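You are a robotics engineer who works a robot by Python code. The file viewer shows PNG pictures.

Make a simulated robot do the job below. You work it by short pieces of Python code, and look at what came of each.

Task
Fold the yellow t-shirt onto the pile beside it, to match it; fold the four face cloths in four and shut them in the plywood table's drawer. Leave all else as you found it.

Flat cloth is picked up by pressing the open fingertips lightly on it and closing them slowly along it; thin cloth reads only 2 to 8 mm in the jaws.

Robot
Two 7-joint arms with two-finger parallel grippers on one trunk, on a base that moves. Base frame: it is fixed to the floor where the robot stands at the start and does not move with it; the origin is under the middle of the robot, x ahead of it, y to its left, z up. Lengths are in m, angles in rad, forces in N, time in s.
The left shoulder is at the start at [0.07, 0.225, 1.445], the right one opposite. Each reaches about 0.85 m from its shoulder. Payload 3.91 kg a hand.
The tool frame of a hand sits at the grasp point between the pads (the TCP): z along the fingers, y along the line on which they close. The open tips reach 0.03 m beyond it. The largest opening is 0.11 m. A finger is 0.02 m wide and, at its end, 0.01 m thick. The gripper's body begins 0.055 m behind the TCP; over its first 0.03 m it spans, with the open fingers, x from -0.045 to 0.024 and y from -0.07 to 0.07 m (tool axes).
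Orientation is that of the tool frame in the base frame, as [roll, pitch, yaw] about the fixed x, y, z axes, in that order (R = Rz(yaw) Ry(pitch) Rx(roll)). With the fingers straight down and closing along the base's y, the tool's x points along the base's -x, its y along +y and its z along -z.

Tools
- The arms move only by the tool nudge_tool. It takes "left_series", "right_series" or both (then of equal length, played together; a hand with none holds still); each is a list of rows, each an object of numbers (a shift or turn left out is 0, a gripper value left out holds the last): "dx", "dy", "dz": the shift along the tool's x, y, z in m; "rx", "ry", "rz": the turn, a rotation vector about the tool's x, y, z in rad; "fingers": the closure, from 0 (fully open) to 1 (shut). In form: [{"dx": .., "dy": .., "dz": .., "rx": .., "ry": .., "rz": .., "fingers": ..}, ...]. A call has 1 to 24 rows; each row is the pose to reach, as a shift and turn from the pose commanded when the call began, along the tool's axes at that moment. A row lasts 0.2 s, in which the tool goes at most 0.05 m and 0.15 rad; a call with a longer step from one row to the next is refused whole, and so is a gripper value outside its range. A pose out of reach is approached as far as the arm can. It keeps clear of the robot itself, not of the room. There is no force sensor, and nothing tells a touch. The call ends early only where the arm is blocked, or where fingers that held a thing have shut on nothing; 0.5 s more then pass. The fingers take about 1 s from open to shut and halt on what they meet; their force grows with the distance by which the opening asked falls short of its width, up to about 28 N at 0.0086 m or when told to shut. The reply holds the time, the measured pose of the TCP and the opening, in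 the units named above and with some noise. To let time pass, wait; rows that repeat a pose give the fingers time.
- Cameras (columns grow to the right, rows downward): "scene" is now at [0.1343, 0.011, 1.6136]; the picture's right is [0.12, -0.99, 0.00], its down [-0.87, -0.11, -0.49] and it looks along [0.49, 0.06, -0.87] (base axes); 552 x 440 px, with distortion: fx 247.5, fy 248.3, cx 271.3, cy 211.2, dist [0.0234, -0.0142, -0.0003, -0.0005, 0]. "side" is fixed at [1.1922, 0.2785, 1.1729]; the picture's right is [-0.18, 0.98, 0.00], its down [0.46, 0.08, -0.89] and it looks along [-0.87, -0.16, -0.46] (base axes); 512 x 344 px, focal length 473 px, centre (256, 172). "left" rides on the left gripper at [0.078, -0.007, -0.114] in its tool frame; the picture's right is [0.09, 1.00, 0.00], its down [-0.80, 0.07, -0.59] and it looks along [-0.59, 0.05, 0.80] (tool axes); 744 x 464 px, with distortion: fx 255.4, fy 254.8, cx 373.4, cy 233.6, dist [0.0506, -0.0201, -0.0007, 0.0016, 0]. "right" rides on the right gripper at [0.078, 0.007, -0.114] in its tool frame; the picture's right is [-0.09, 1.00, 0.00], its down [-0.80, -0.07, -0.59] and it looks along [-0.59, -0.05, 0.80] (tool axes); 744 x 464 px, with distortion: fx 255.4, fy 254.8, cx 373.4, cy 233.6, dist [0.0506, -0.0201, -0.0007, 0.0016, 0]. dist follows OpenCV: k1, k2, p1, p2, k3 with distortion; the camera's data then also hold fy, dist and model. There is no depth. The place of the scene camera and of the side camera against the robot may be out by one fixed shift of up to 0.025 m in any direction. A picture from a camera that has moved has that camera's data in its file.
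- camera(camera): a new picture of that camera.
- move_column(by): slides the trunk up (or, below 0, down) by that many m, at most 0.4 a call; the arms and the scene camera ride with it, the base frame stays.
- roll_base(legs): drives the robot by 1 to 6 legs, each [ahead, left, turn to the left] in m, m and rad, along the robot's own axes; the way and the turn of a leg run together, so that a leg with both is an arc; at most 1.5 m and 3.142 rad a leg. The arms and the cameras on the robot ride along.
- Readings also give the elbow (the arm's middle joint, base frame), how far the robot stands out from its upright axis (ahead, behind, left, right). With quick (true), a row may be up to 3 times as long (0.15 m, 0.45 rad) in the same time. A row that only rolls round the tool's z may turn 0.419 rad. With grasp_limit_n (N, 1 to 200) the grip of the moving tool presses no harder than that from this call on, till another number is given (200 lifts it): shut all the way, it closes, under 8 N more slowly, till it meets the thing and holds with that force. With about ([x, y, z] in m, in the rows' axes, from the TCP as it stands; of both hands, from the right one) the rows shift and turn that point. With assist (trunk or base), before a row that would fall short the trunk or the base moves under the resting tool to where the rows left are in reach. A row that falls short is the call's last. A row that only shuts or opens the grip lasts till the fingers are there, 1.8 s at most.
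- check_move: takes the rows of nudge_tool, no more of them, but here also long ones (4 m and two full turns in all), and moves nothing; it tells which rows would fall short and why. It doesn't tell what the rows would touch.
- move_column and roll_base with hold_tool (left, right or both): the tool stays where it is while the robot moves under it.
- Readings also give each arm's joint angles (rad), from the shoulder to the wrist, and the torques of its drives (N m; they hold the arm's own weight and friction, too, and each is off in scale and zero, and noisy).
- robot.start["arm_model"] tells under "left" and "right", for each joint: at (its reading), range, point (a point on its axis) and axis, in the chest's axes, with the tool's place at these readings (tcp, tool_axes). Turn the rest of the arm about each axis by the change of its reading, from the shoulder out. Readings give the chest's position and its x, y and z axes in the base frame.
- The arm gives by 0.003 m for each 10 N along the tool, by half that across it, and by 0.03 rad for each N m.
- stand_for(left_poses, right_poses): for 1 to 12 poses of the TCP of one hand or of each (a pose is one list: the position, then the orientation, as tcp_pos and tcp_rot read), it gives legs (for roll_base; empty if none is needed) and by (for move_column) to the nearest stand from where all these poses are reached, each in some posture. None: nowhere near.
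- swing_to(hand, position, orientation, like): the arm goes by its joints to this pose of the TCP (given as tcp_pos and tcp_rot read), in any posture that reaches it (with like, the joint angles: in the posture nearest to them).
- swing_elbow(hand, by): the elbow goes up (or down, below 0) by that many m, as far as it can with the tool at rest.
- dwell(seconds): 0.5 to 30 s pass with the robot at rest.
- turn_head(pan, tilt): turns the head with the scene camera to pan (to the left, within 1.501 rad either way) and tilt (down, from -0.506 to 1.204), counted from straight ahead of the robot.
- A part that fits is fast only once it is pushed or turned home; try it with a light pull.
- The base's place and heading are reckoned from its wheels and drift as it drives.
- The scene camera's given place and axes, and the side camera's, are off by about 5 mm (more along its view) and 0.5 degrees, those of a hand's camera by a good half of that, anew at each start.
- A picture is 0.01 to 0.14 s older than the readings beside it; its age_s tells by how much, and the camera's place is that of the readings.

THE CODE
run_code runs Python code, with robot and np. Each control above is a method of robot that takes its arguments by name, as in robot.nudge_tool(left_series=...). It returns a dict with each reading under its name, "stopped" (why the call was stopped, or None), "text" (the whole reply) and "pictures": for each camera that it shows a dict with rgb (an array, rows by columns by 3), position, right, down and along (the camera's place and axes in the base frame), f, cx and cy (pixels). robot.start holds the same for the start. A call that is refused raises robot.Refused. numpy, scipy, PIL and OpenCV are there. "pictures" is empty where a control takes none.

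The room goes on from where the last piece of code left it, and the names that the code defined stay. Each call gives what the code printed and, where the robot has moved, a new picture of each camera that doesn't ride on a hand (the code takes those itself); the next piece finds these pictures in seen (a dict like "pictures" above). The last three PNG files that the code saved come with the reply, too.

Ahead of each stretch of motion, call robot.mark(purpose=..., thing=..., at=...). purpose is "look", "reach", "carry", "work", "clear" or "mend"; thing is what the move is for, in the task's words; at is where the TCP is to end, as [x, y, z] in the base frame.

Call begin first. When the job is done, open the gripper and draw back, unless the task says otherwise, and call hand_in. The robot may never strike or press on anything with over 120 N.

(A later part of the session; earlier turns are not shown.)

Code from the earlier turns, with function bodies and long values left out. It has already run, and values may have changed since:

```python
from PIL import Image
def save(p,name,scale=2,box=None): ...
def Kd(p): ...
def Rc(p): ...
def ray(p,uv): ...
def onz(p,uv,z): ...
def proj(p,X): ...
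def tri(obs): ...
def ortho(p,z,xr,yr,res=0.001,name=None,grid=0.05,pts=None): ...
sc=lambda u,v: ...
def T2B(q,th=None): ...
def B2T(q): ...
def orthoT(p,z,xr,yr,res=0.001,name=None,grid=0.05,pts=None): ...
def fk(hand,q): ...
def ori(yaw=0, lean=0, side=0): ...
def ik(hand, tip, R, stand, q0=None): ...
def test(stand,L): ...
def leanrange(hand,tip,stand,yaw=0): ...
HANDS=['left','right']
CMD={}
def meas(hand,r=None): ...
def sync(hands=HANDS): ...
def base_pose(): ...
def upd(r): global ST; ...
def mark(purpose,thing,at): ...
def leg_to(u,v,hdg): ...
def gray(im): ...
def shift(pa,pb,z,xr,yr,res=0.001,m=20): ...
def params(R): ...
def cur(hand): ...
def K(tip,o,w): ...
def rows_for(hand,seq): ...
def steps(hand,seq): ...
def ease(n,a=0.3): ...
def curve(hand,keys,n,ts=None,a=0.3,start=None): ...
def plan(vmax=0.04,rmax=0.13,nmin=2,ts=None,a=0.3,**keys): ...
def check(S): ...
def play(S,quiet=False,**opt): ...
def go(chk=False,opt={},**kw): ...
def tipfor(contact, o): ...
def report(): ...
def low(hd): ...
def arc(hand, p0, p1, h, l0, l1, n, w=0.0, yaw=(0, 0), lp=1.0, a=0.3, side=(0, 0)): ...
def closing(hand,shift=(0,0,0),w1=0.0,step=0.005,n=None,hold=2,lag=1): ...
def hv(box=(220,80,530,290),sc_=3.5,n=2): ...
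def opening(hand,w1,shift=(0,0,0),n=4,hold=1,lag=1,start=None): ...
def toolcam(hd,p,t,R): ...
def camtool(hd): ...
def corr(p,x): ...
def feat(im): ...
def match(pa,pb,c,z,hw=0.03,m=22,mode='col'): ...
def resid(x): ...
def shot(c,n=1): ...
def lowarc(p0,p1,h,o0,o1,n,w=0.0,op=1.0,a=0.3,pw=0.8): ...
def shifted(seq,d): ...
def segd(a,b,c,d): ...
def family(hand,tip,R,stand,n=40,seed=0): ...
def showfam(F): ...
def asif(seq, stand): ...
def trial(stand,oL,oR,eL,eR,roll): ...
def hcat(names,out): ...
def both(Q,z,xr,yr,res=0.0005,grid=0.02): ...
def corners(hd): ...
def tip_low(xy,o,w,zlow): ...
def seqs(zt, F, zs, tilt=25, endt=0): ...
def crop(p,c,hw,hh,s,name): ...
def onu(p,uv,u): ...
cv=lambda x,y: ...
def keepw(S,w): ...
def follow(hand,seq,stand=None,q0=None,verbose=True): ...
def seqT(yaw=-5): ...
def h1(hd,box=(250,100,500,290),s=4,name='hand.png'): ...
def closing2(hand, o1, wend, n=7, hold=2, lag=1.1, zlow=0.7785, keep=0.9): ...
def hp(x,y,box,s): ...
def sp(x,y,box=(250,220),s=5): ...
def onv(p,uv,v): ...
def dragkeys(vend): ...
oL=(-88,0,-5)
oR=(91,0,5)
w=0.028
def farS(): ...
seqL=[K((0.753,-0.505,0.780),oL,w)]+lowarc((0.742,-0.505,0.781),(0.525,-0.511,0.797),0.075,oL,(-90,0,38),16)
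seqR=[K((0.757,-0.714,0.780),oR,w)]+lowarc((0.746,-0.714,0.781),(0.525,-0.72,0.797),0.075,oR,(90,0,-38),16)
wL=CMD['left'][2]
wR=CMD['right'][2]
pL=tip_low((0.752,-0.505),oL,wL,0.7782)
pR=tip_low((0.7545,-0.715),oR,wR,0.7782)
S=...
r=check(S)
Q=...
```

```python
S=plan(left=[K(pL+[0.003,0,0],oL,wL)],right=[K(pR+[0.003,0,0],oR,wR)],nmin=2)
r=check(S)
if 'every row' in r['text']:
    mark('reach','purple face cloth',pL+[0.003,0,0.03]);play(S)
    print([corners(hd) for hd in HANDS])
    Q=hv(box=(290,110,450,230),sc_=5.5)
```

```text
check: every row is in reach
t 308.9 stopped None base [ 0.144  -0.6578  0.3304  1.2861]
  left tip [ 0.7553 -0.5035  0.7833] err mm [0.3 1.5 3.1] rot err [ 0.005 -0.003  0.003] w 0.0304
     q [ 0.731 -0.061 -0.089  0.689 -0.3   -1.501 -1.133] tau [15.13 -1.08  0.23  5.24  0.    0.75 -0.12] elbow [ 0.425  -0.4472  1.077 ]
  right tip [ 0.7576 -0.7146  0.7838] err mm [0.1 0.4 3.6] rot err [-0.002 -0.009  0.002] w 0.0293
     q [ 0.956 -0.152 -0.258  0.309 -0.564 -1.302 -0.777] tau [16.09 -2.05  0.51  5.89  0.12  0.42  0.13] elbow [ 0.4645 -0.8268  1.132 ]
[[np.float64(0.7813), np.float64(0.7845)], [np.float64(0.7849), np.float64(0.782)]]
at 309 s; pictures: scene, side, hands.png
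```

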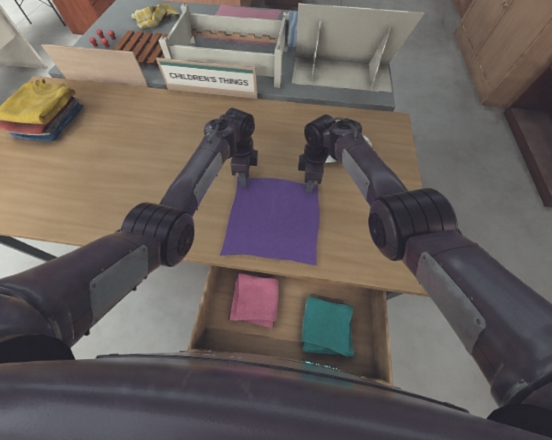

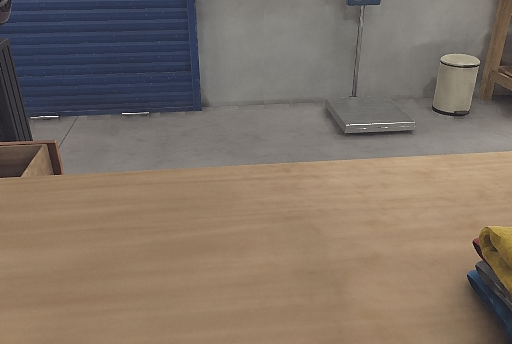

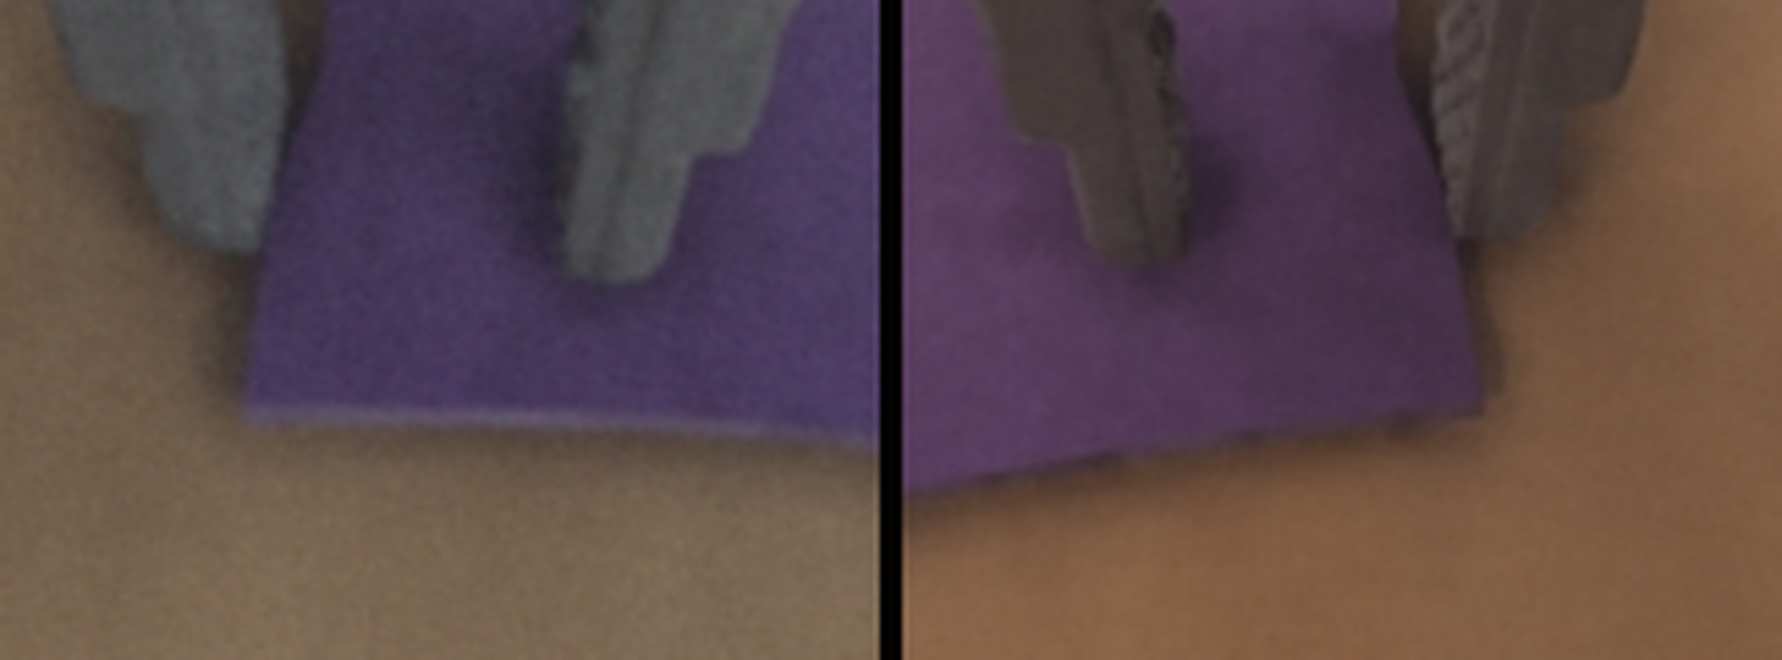

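```python
mark('work','purple face cloth',pL+[-0.009,0,0.03])
S={hd:closing(hd,shift=(-0.012,0,0.0003),n=6,lag=1.3) for hd in HANDS}
for hd in HANDS:
    for i,k in enumerate(S[hd]): k[5]*=(0.7 if i==0 else 0.5)
play(S)
Q=hv(box=(250,100,500,290),sc_=3.5)
both(Q,0.784,(0.46,0.84),(-0.80,-0.42),res=0.0005)
```

```text
t 310.8 stopped None base [ 0.1442 -0.6578  0.3304  1.286 ]
  left tip [ 0.7452 -0.5041  0.783 ] err mm [2.2 0.9 2.5] rot err [ 0.002 -0.005 -0.002] w 0.0042
     q [ 0.62  -0.052 -0.094  0.871 -0.328 -1.524 -1.107] tau [13.39 -2.49  0.26  5.26 -0.13 -0.12 -0.06] elbow [ 0.4006 -0.4452  1.054 ]
  right tip [ 0.7463 -0.7139  0.7835] err mm [0.8 1.1 3. ] rot err [-0.002 -0.009  0.003] w 0.0043
     q [ 0.812 -0.106 -0.279  0.574 -0.721 -1.363 -0.613] tau [14.68 -2.21  0.86  4.96 -0.35 -0.22  0.09] elbow [ 0.4409 -0.8396  1.095 ]
at 311 s; pictures: scene, side, hands.png, ab.png
```

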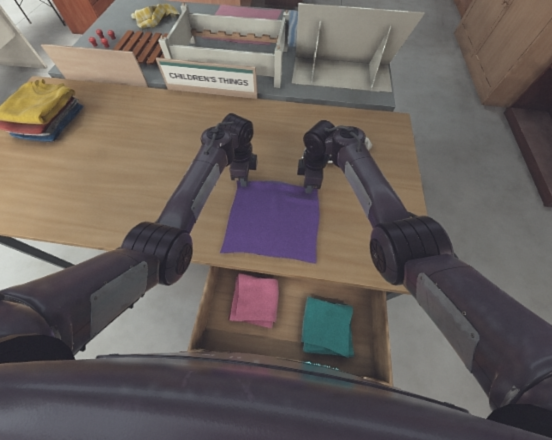

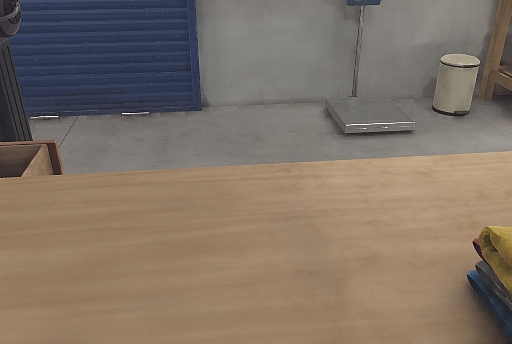

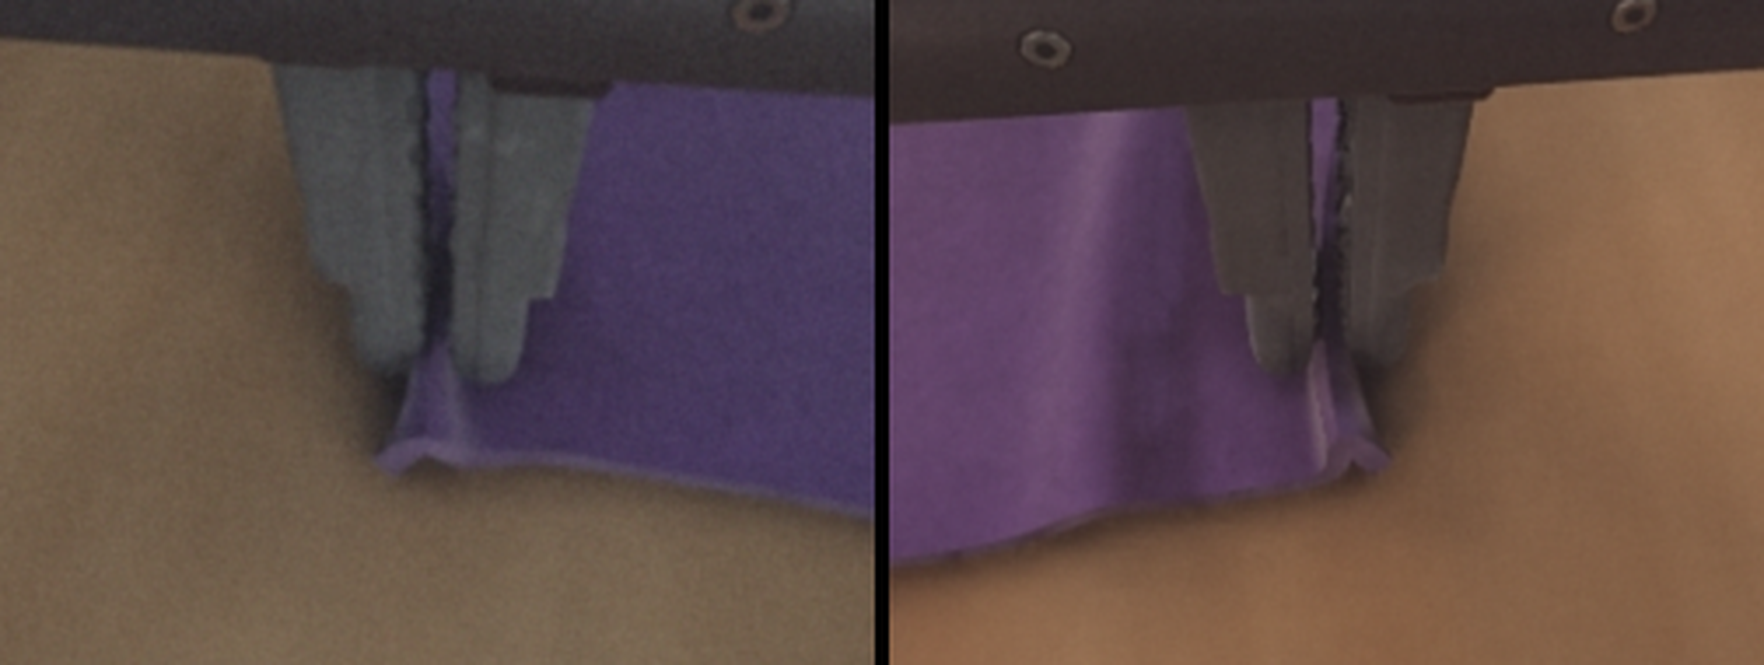

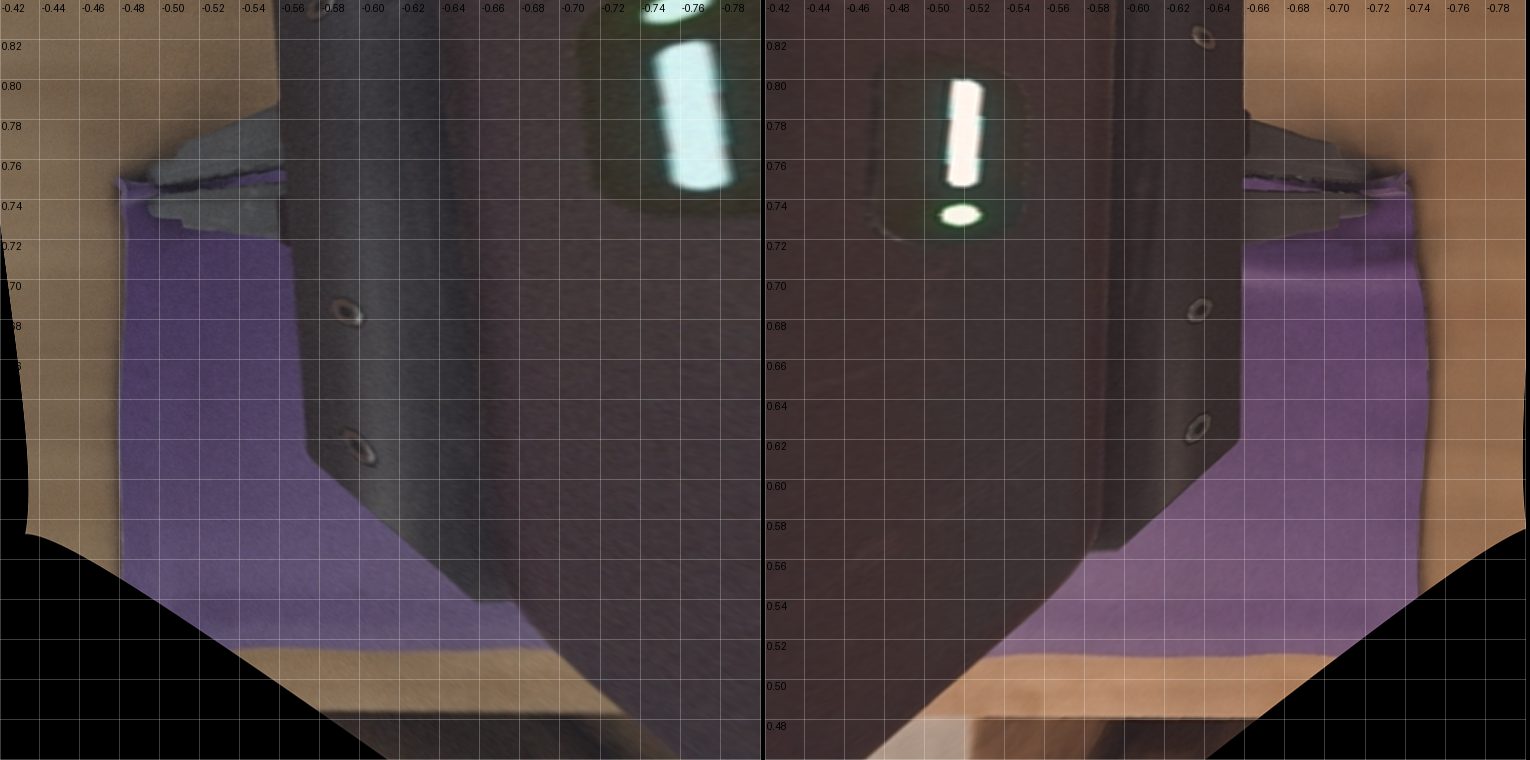

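```python
eL=np.array([0.529,-0.510,0.797]);eR=np.array([0.531,-0.720,0.797])
S={'left':lowarc(cur('left')[:3],eL,0.075,cur('left')[3:6],(-91,0,38),16),'right':lowarc(cur('right')[:3],eR,0.075,cur('right')[3:6],(89,0,-38),16)}
r=check(S)
if 'every row' in r['text']:
    mark('work','purple face cloth',eL+[-0.018,0,0.024]);play(S)
    Q=hv(box=(200,80,550,310),sc_=2.5)
    both(Q,0.785,(0.46,0.70),(-0.80,-0.44),res=0.0005)
```

```text
check: every row is in reach
t 315.0 stopped None base [ 0.144  -0.6578  0.3304  1.2852]
  left tip [ 0.529  -0.5082  0.7968] err mm [ 0.   1.8 -0.2] rot err [0.002 0.004 0.003] w 0.004
     q [ 0.031  0.843 -1.162  2.065  0.588 -1.002 -0.812] tau [ 4.06  2.91  3.97  6.82  0.52  0.59 -0.09] elbow [ 0.2241 -0.2161  1.073 ]
  right tip [ 0.5304 -0.7198  0.7961] err mm [-0.6  0.2 -0.9] rot err [-0.002 -0.    -0.002] w 0.0042
     q [ 0.92   0.639 -1.96   1.986 -0.077 -1.319  0.401] tau [ 9.67  0.13  5.53  4.96  0.61 -0.27  0.1 ] elbow [ 0.4085 -1.0417  1.127 ]
at 315 s; pictures: scene, side, hands.png, ab.png
```

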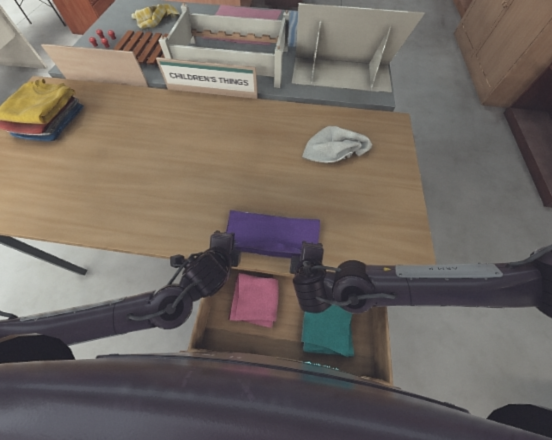

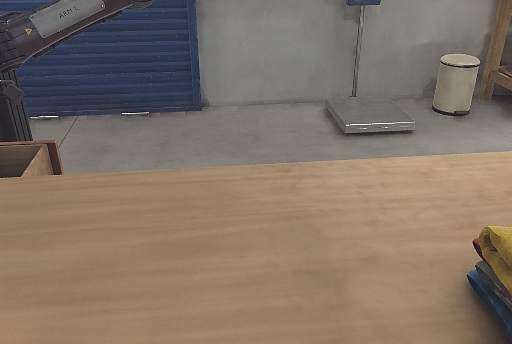

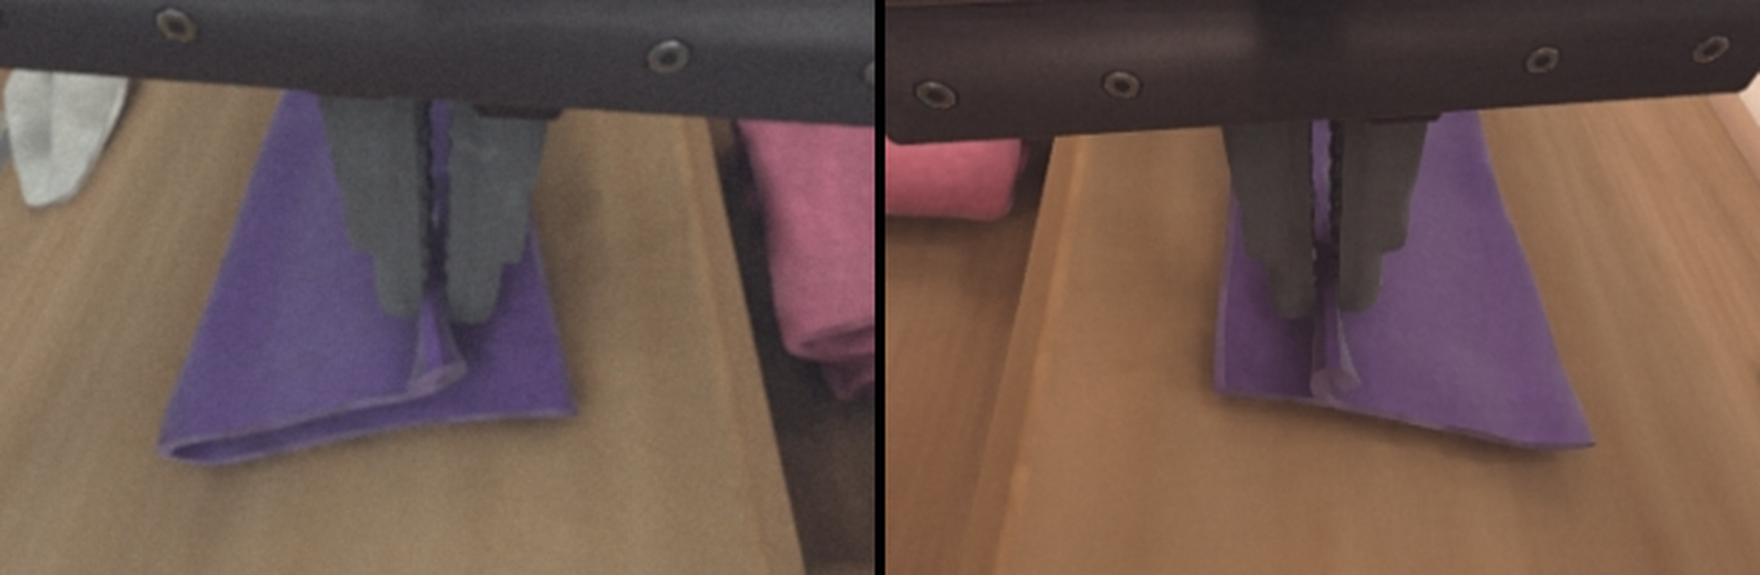

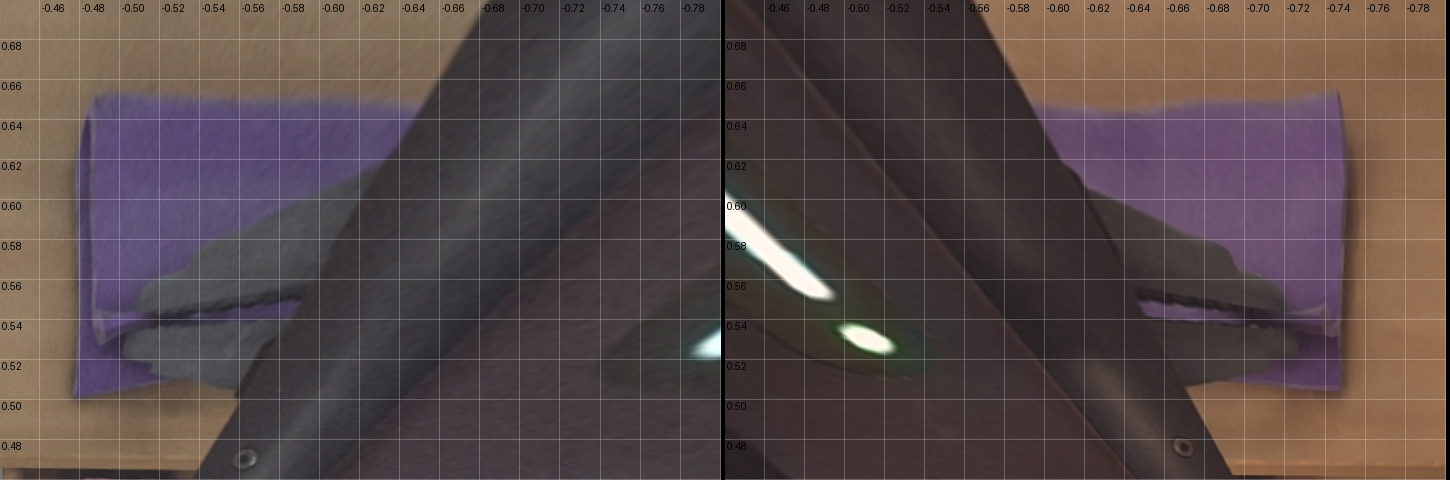

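```python
mark('clear','purple face cloth',eL+[-0.055,0,0.042])
S={}
for hd in HANDS:
    a=opening(hd,0.02,shift=(-0.004,0,0.004),n=3,hold=1,lag=1)
    for k in a: k[6]=max(k[6],0.013)
    c=a[-1]
    S[hd]=a+curve(hd,[K(c[:3]+[-0.021,0,0.004],c[3:6],0.02),K(c[:3]+[-0.032,0,0.014],c[3:6],0.02)],4,start=c)
r=check(S)
if 'every row' in r['text']:
    play(S)
    Q=hv(box=(200,80,550,310),sc_=2.5)
    both(Q,0.787,(0.46,0.70),(-0.80,-0.44),res=0.0005)
```

```text
check: every row is in reach
t 321.9 stopped None base [ 0.1441 -0.6577  0.3304  1.2852]
  left tip [ 0.493  -0.5079  0.815 ] err mm [-0.   2.1  0. ] rot err [0.002 0.007 0.001] w 0.02
     q [ 0.017  0.883 -1.285  2.168  0.841 -1.009 -0.976] tau [ 3.81  3.28  3.2   6.75  0.46  0.56 -0.12] elbow [ 0.2188 -0.2093  1.08  ]
  right tip [ 0.4949 -0.7197  0.8139] err mm [-0.1  0.3 -1.1] rot err [-0.002 -0.007 -0.002] w 0.0202
     q [ 0.986  0.625 -2.082  2.094 -0.019 -1.417  0.445] tau [ 9.11  0.78  5.27  5.24  0.46 -0.28  0.09] elbow [ 0.4188 -1.0385  1.137 ]
at 322 s; pictures: scene, side, hands.png, ab.png
```

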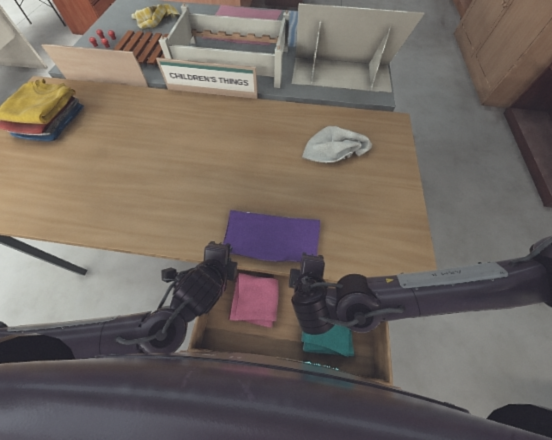

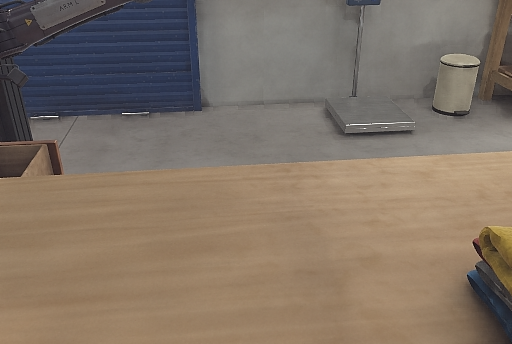

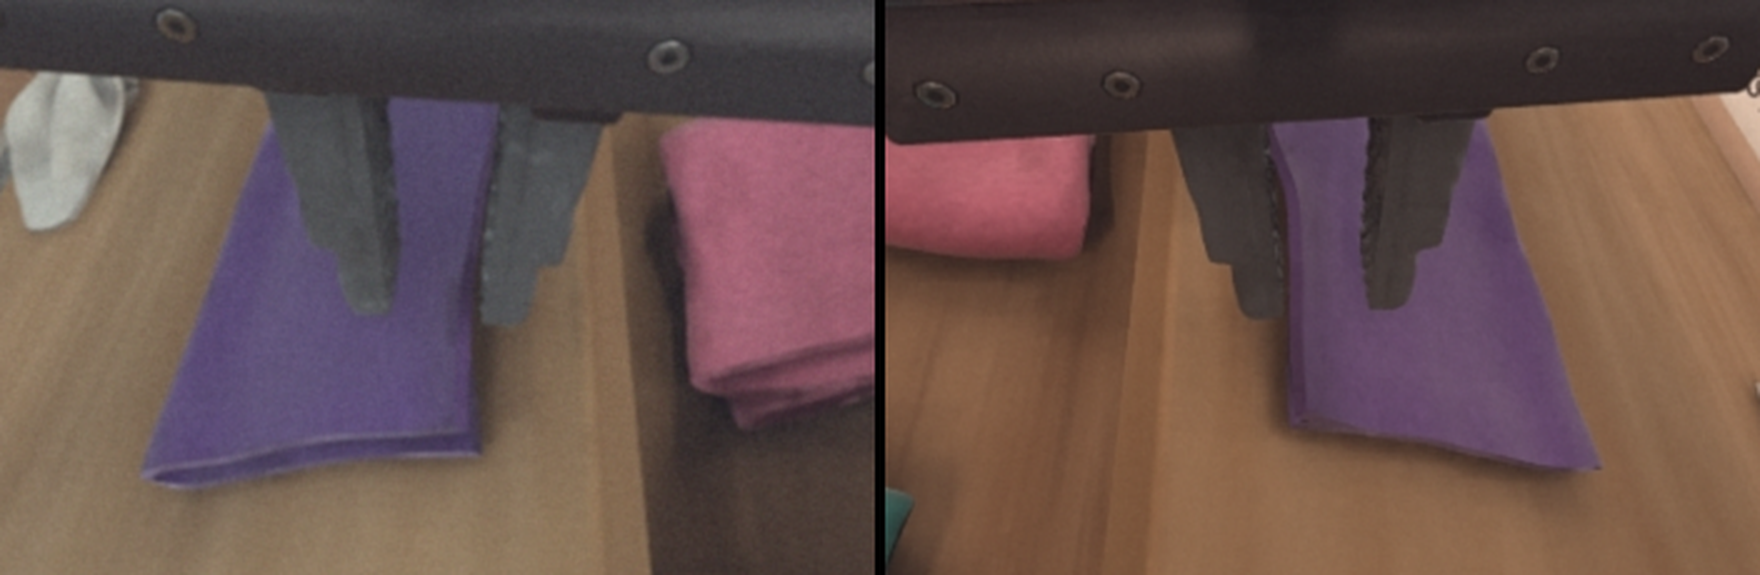

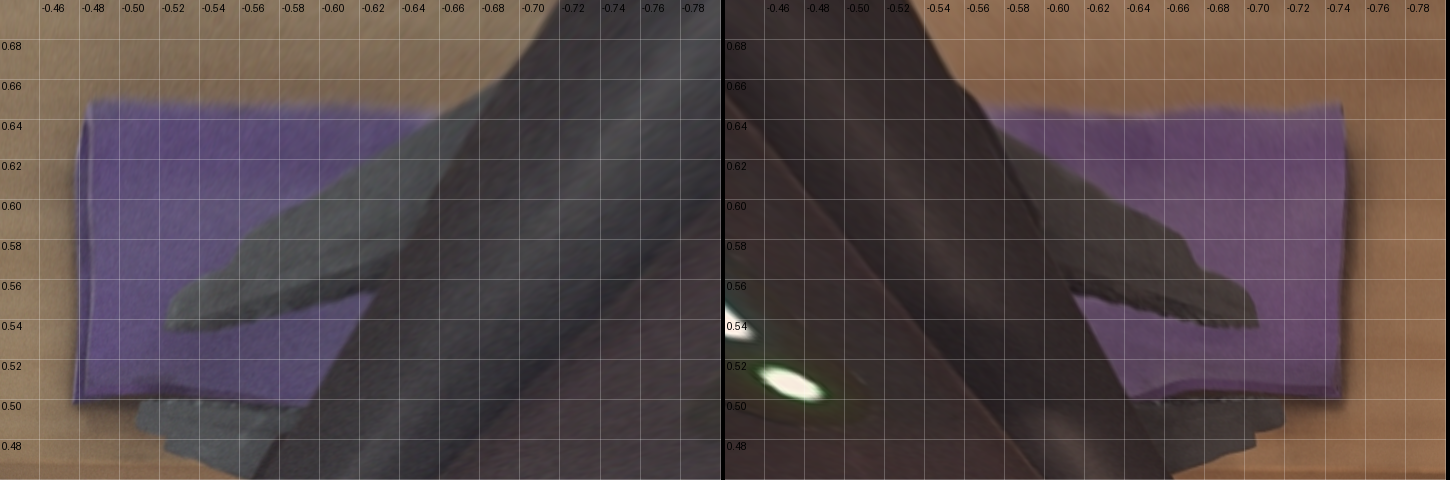

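```python
mark('reach','purple face cloth',(0.572,-0.74,0.812))
r=robot.move_column(by=0.14);upd(r);sync()
r=robot.roll_base(legs=[leg_to(0.145,-0.752,0)]);upd(r);sync();report()
p=shot('scene',3);orthoT(p,0.787,(0.40,1.12),(-1.1,-0.3),0.0007,'o_scene.png',0.05)
oP=(0,0,8);w=0.036
S=plan(left=[K((0.53,-0.64,0.90),(-50,0,22),0.028),K((0.572,-0.732,0.812),oP,w)],right=[K((0.55,-0.92,0.95),(50,5,-15),0.028),K((0.60,-0.98,0.95),(0,20,5),0.04)],ts=[0,0.48,1],rmax=0.14)
print(len(S['left']));r=check(S)
```

```text
t 325.9 stopped None base [ 0.1424 -0.7472 -0.4145  1.425 ]
  left tip [ 0.4957 -0.6076  0.9544] err mm [0. 0. 0.] rot err [0. 0. 0.] w 0.02
     q [ 0.019  0.881 -1.288  2.164  0.845 -1.007 -0.976] tau [ 2.94  3.91  3.17  6.88  0.5   0.69 -0.15] elbow [ 0.2241 -0.3047  1.22  ]
  right tip [ 0.4953 -0.8203  0.9535] err mm [0. 0. 0.] rot err [0. 0. 0.] w 0.0202
     q [ 0.986  0.63  -2.077  2.096 -0.04  -1.414  0.459] tau [ 9.4   0.29  4.96  5.5   0.58 -0.36  0.16] elbow [ 0.4147 -1.1374  1.278 ]
16
check: every row is in reach
at 326 s; pictures: scene, side, o_scene.png
```

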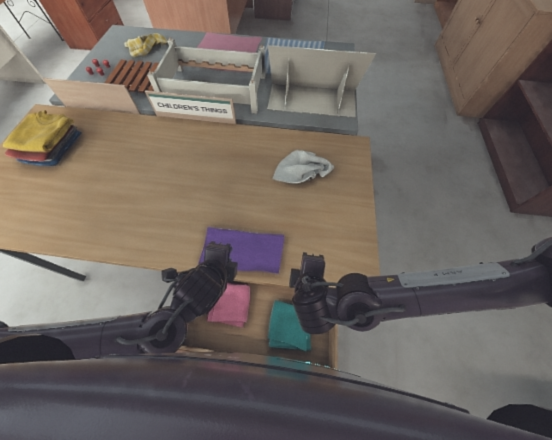

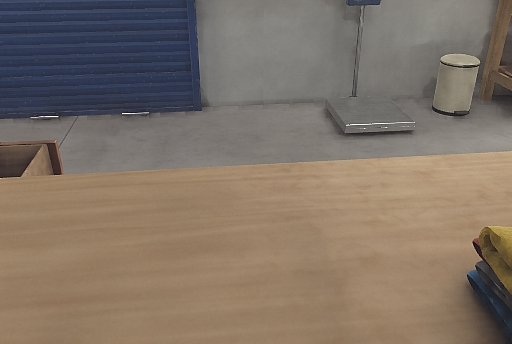

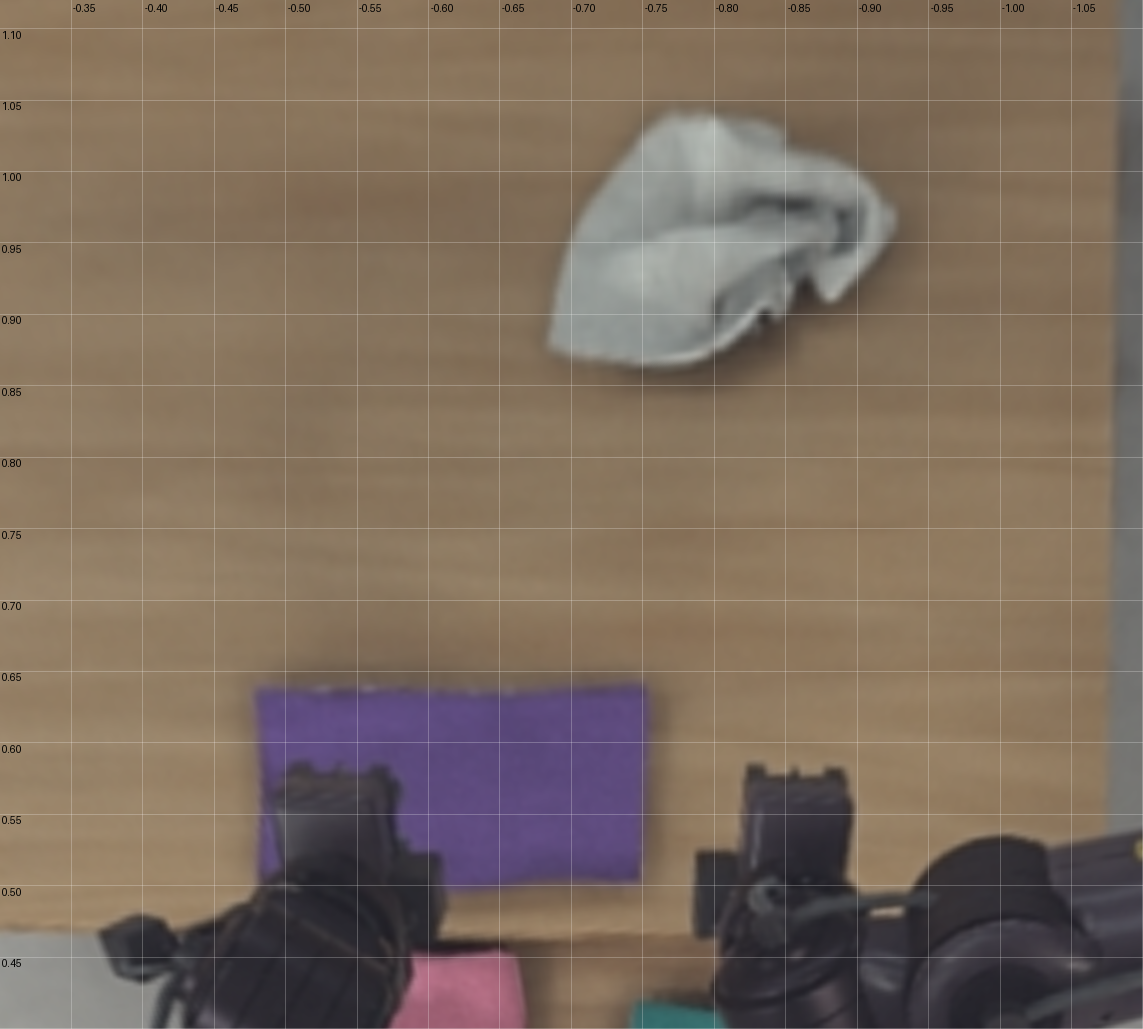

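```python
S=plan(left=[K((0.53,-0.64,0.90),(-50,0,22),0.028),K((0.570,-0.733,0.812),oP,w)],right=[K((0.58,-0.91,0.98),(52,14,-17),0.035),K((0.72,-0.94,1.0),(8,38,0),0.06)],ts=[0,0.48,1],rmax=0.14)
print(len(S['left']));r=check(S)
if 'every row' in r['text']:
    mark('reach','purple face cloth',(0.572,-0.74,0.812));play(S)
    q=h1('left',box=(200,80,550,330),s=3)
    orthoT(q,0.785,(0.46,0.68),(-0.82,-0.44),0.0004,'o_left.png',0.02)
    qr=shot('right',4);Image.fromarray(qr['rgb']).rotate(180).resize((1488,928),Image.LANCZOS).save('b.png')
```

```text
16
check: every row is in reach
t 330.7 stopped None base [ 0.1424 -0.747  -0.4145  1.4255]
  left tip [ 0.5692 -0.7326  0.8117] err mm [-0.8  0.4 -0.3] rot err [-0. -0.  0.] w 0.035
     q [ 0.199 -0.117 -0.686  1.089  0.41  -1.389  0.297] tau [10.09 -7.83  0.52  6.65  0.07  0.12 -0.15] elbow [ 0.2864 -0.5711  1.138 ]
  right tip [ 0.7193 -0.9396  1.0002] err mm [-0.7  0.4  0.2] rot err [-0.004 -0.002 -0.002] w 0.0582
     q [-0.009  0.063 -0.045  1.777 -0.232 -1.087  0.162] tau [10.09  0.13  0.21  8.15  0.    0.58  0.05] elbow [ 0.2276 -0.9906  1.126 ]
at 331 s; pictures: scene, side, hand.png, o_left.png, b.png
```

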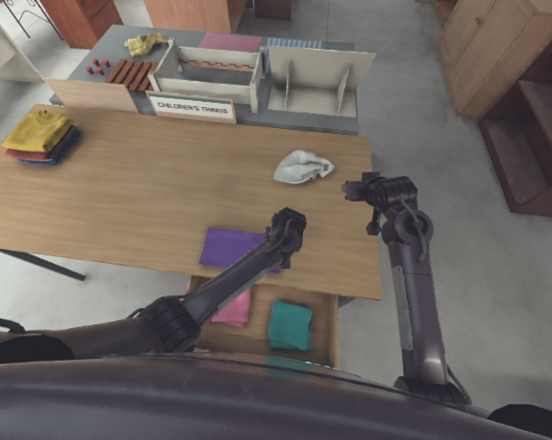

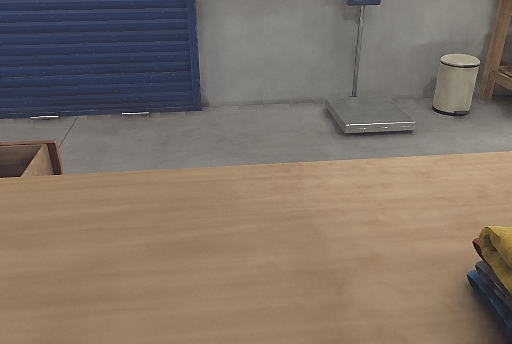

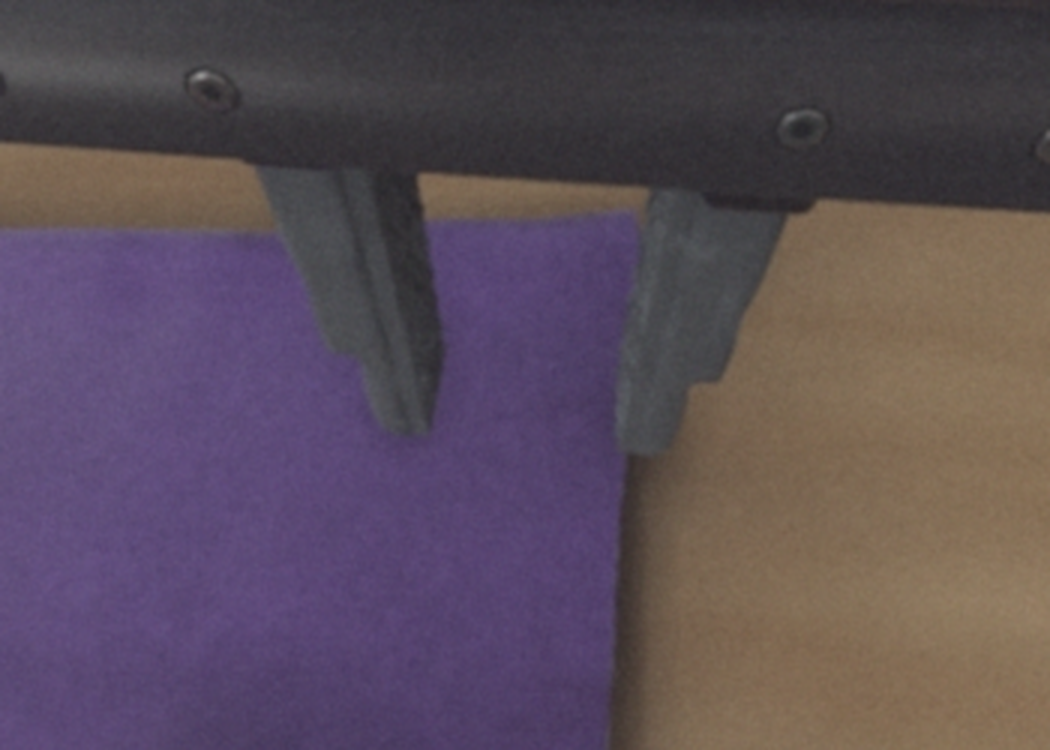

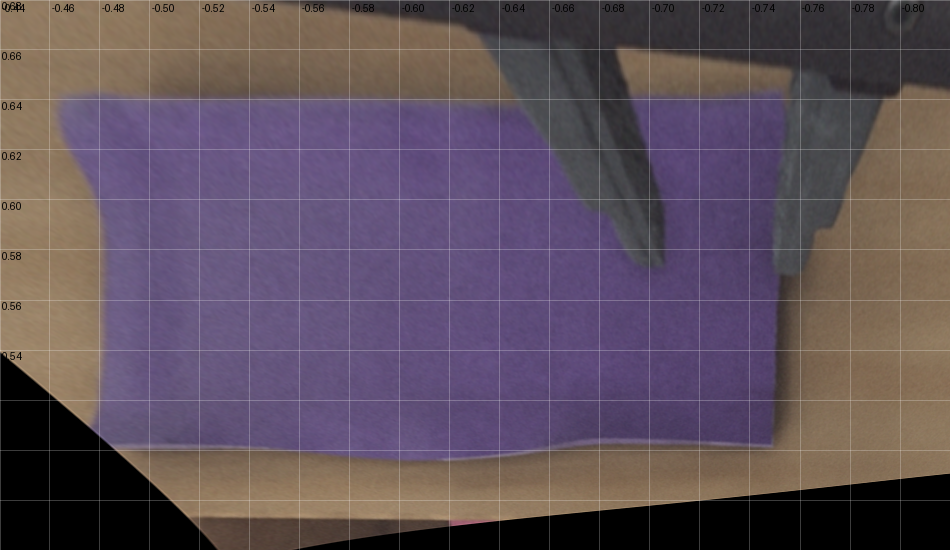

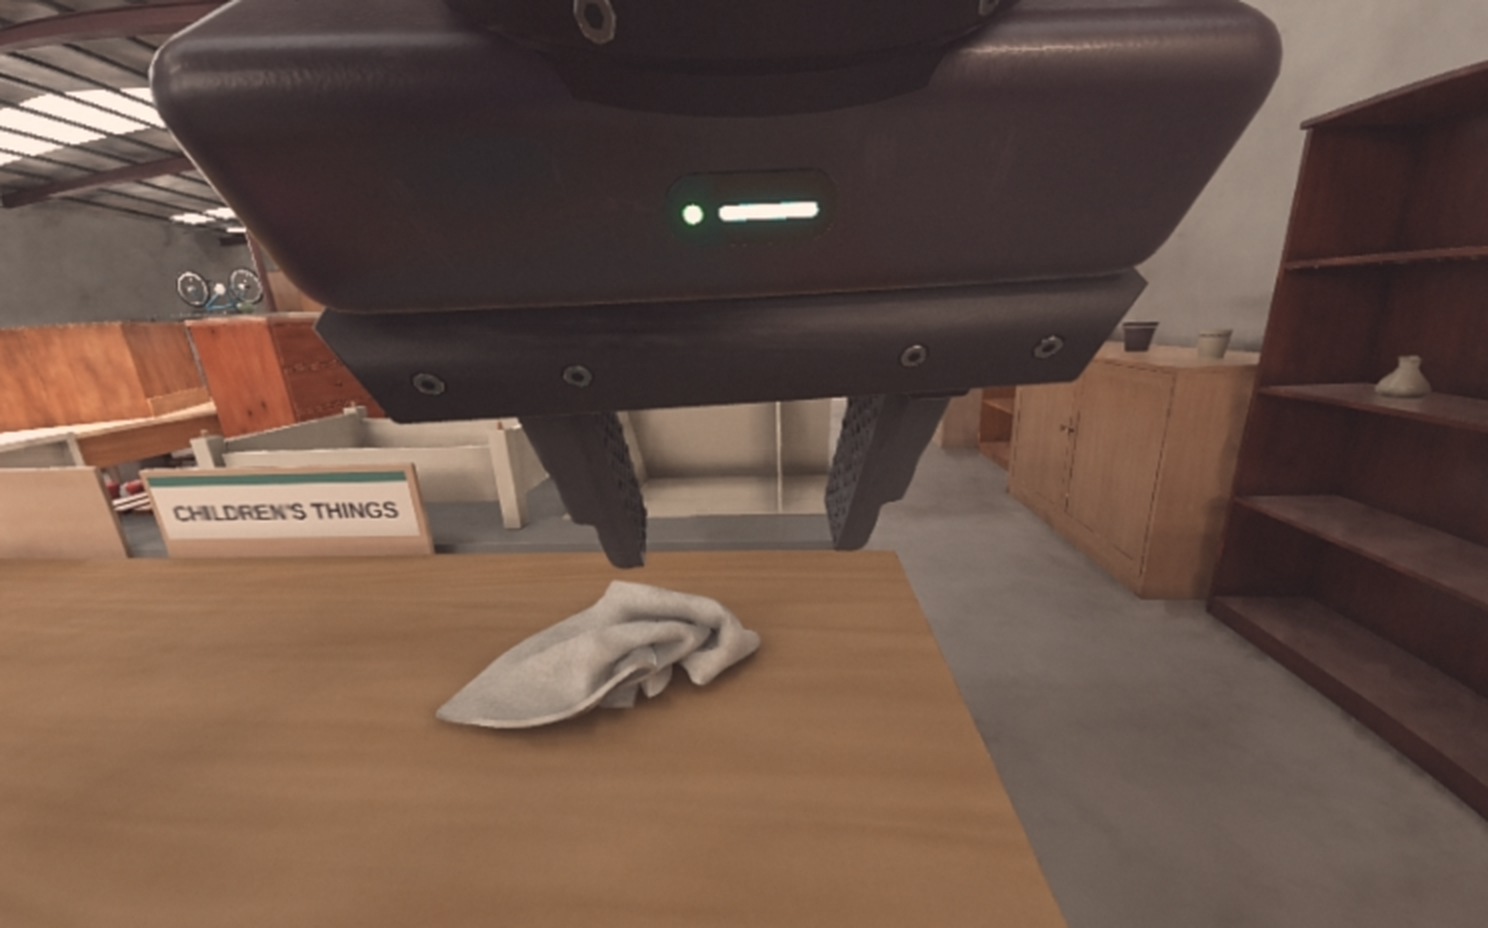

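```python
oP=(-2,0,8);w=0.036
pL=tip_low((0.567,-0.7395),oP,w,0.7782)
S=plan(left=[K(pL+[0,0,0.012],oP,w),K(pL,oP,w)],ts=[0,0.55,1],nmin=4,a=0.4)
mark('reach','purple face cloth',pL+[0,0,0.03]);play(S,quiet=True);print(corners('left'),meas('left')[0])
q=h1('left',name='a.png')
if min(corners('left'))<0.7812:
    mark('work','purple face cloth',pL+[0,0.012,0.03])
    play({'left':closing('left',shift=(0,0.013,-0.0005),n=6,lag=1.1)})
    q=h1('left',box=(200,60,550,310),s=3)
    orthoT(q,0.785,(0.46,0.68),(-0.82,-0.44),0.0004,'o_left.png',0.02)
```

```text
[np.float64(0.7859), np.float64(0.7801)] [ 0.5672 -0.7398  0.7836]
t 334.6 stopped None base [ 0.1424 -0.747  -0.4145  1.4251]
  left tip [ 0.5681 -0.7286  0.7845] err mm [ 1.1 -2.1  3.2] rot err [-0.005 -0.005  0.   ] w 0.0108
     q [ 0.213 -0.098 -0.674  1.014  0.213 -1.309  0.443] tau [ 7.55 -3.95  0.88  4.58  0.25 -0.15 -0.08] elbow [ 0.2913 -0.5652  1.138 ]
  right tip [ 0.7193 -0.9394  1.0002] err mm [-0.7  0.6  0.2] rot err [-0.003 -0.002  0.002] w 0.0582
     q [-0.007  0.063 -0.045  1.777 -0.23  -1.089  0.162] tau [9.65 0.55 0.37 8.37 0.07 0.57 0.09] elbow [ 0.2285 -0.9908  1.126 ]
at 335 s; pictures: scene, side, a.png, hand.png, o_left.png
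```

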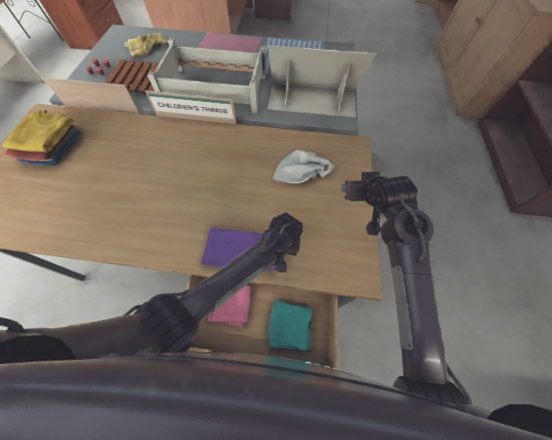

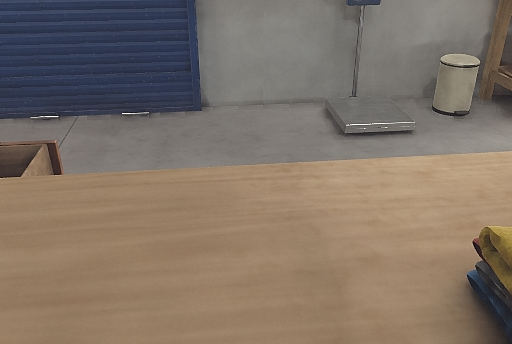

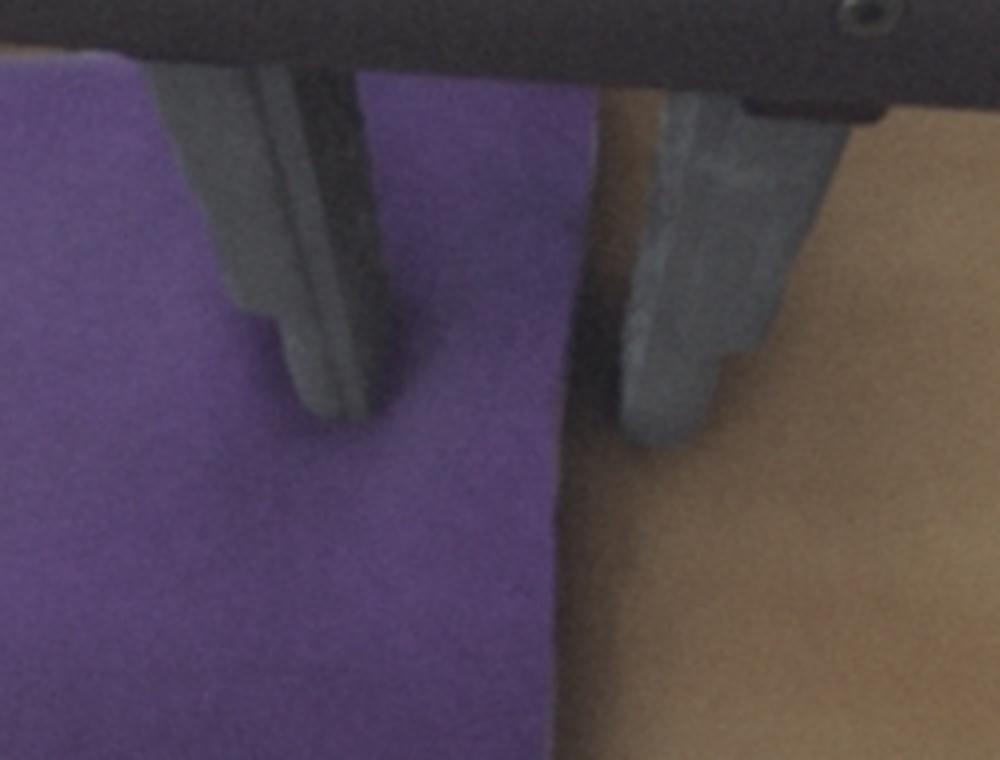

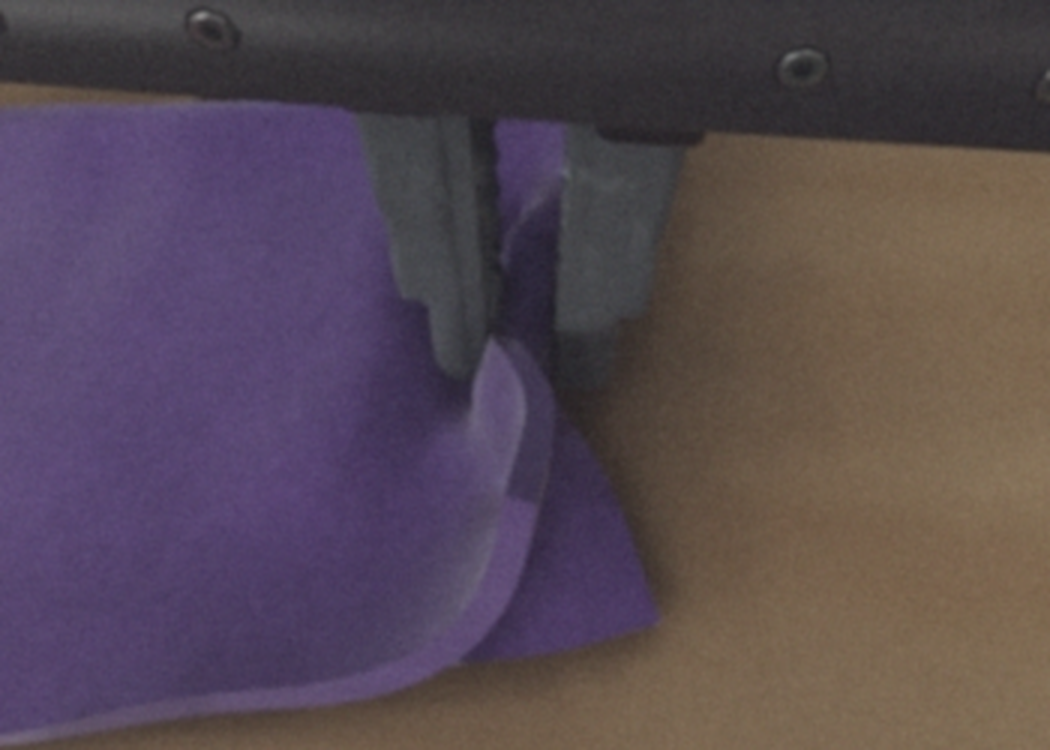

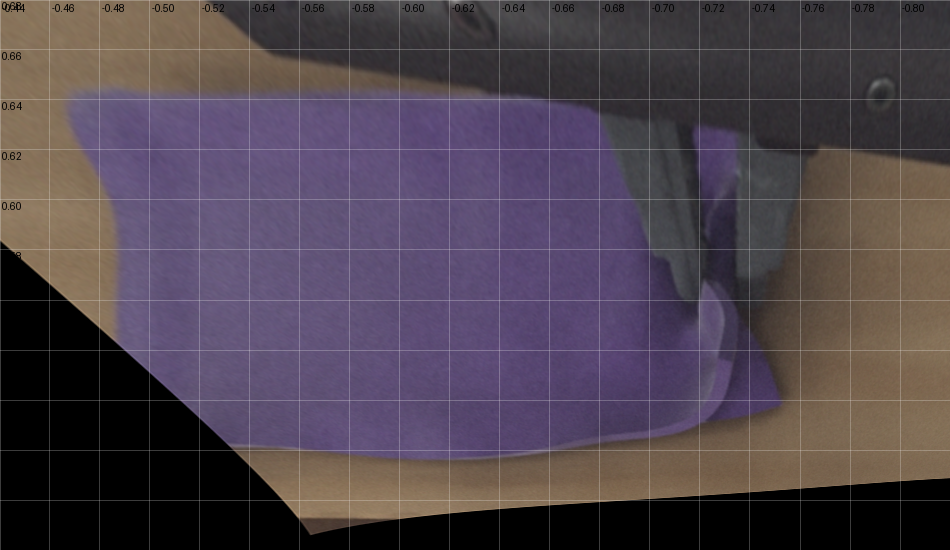

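```python
eL=np.array([0.566,-0.510,0.806])
S={'left':lowarc(cur('left')[:3],eL,0.08,oP,(1,0,-33),15)}
r=check(S)
if 'every row' in r['text']:
    mark('work','purple face cloth',eL+[0,0.016,0.025]);play(S)
    q=h1('left',box=(200,60,550,330),s=3)
    orthoT(q,0.787,(0.46,0.68),(-0.70,-0.42),0.0004,'o_left.png',0.02)
    p=shot('scene',3);save(p,'scene.png',6,(150,190,300,300))
```

```text
check: every row is in reach
t 340.1 stopped None base [ 0.1424 -0.747  -0.4145  1.4255]
  left tip [ 0.5659 -0.5092  0.8054] err mm [-0.1  0.8 -0.6] rot err [-0.002 -0.002 -0.003] w 0.0103
     q [ 0.346  0.642 -0.607  0.942 -1.133 -0.075  1.276] tau [10.74  6.37  4.84  4.33 -0.35  0.56 -0.03] elbow [ 0.3141 -0.353   1.199 ]
  right tip [ 0.7195 -0.9375  1.0003] err mm [-0.5  2.5  0.3] rot err [-0.005 -0.001  0.001] w 0.0582
     q [-0.009  0.063 -0.047  1.778 -0.23  -1.087  0.162] tau [10.07  0.34  0.56  8.5   0.07  0.54  0.17] elbow [ 0.2273 -0.9915  1.126 ]
at 340 s; pictures: scene, side, hand.png, o_left.png, scene.png
```

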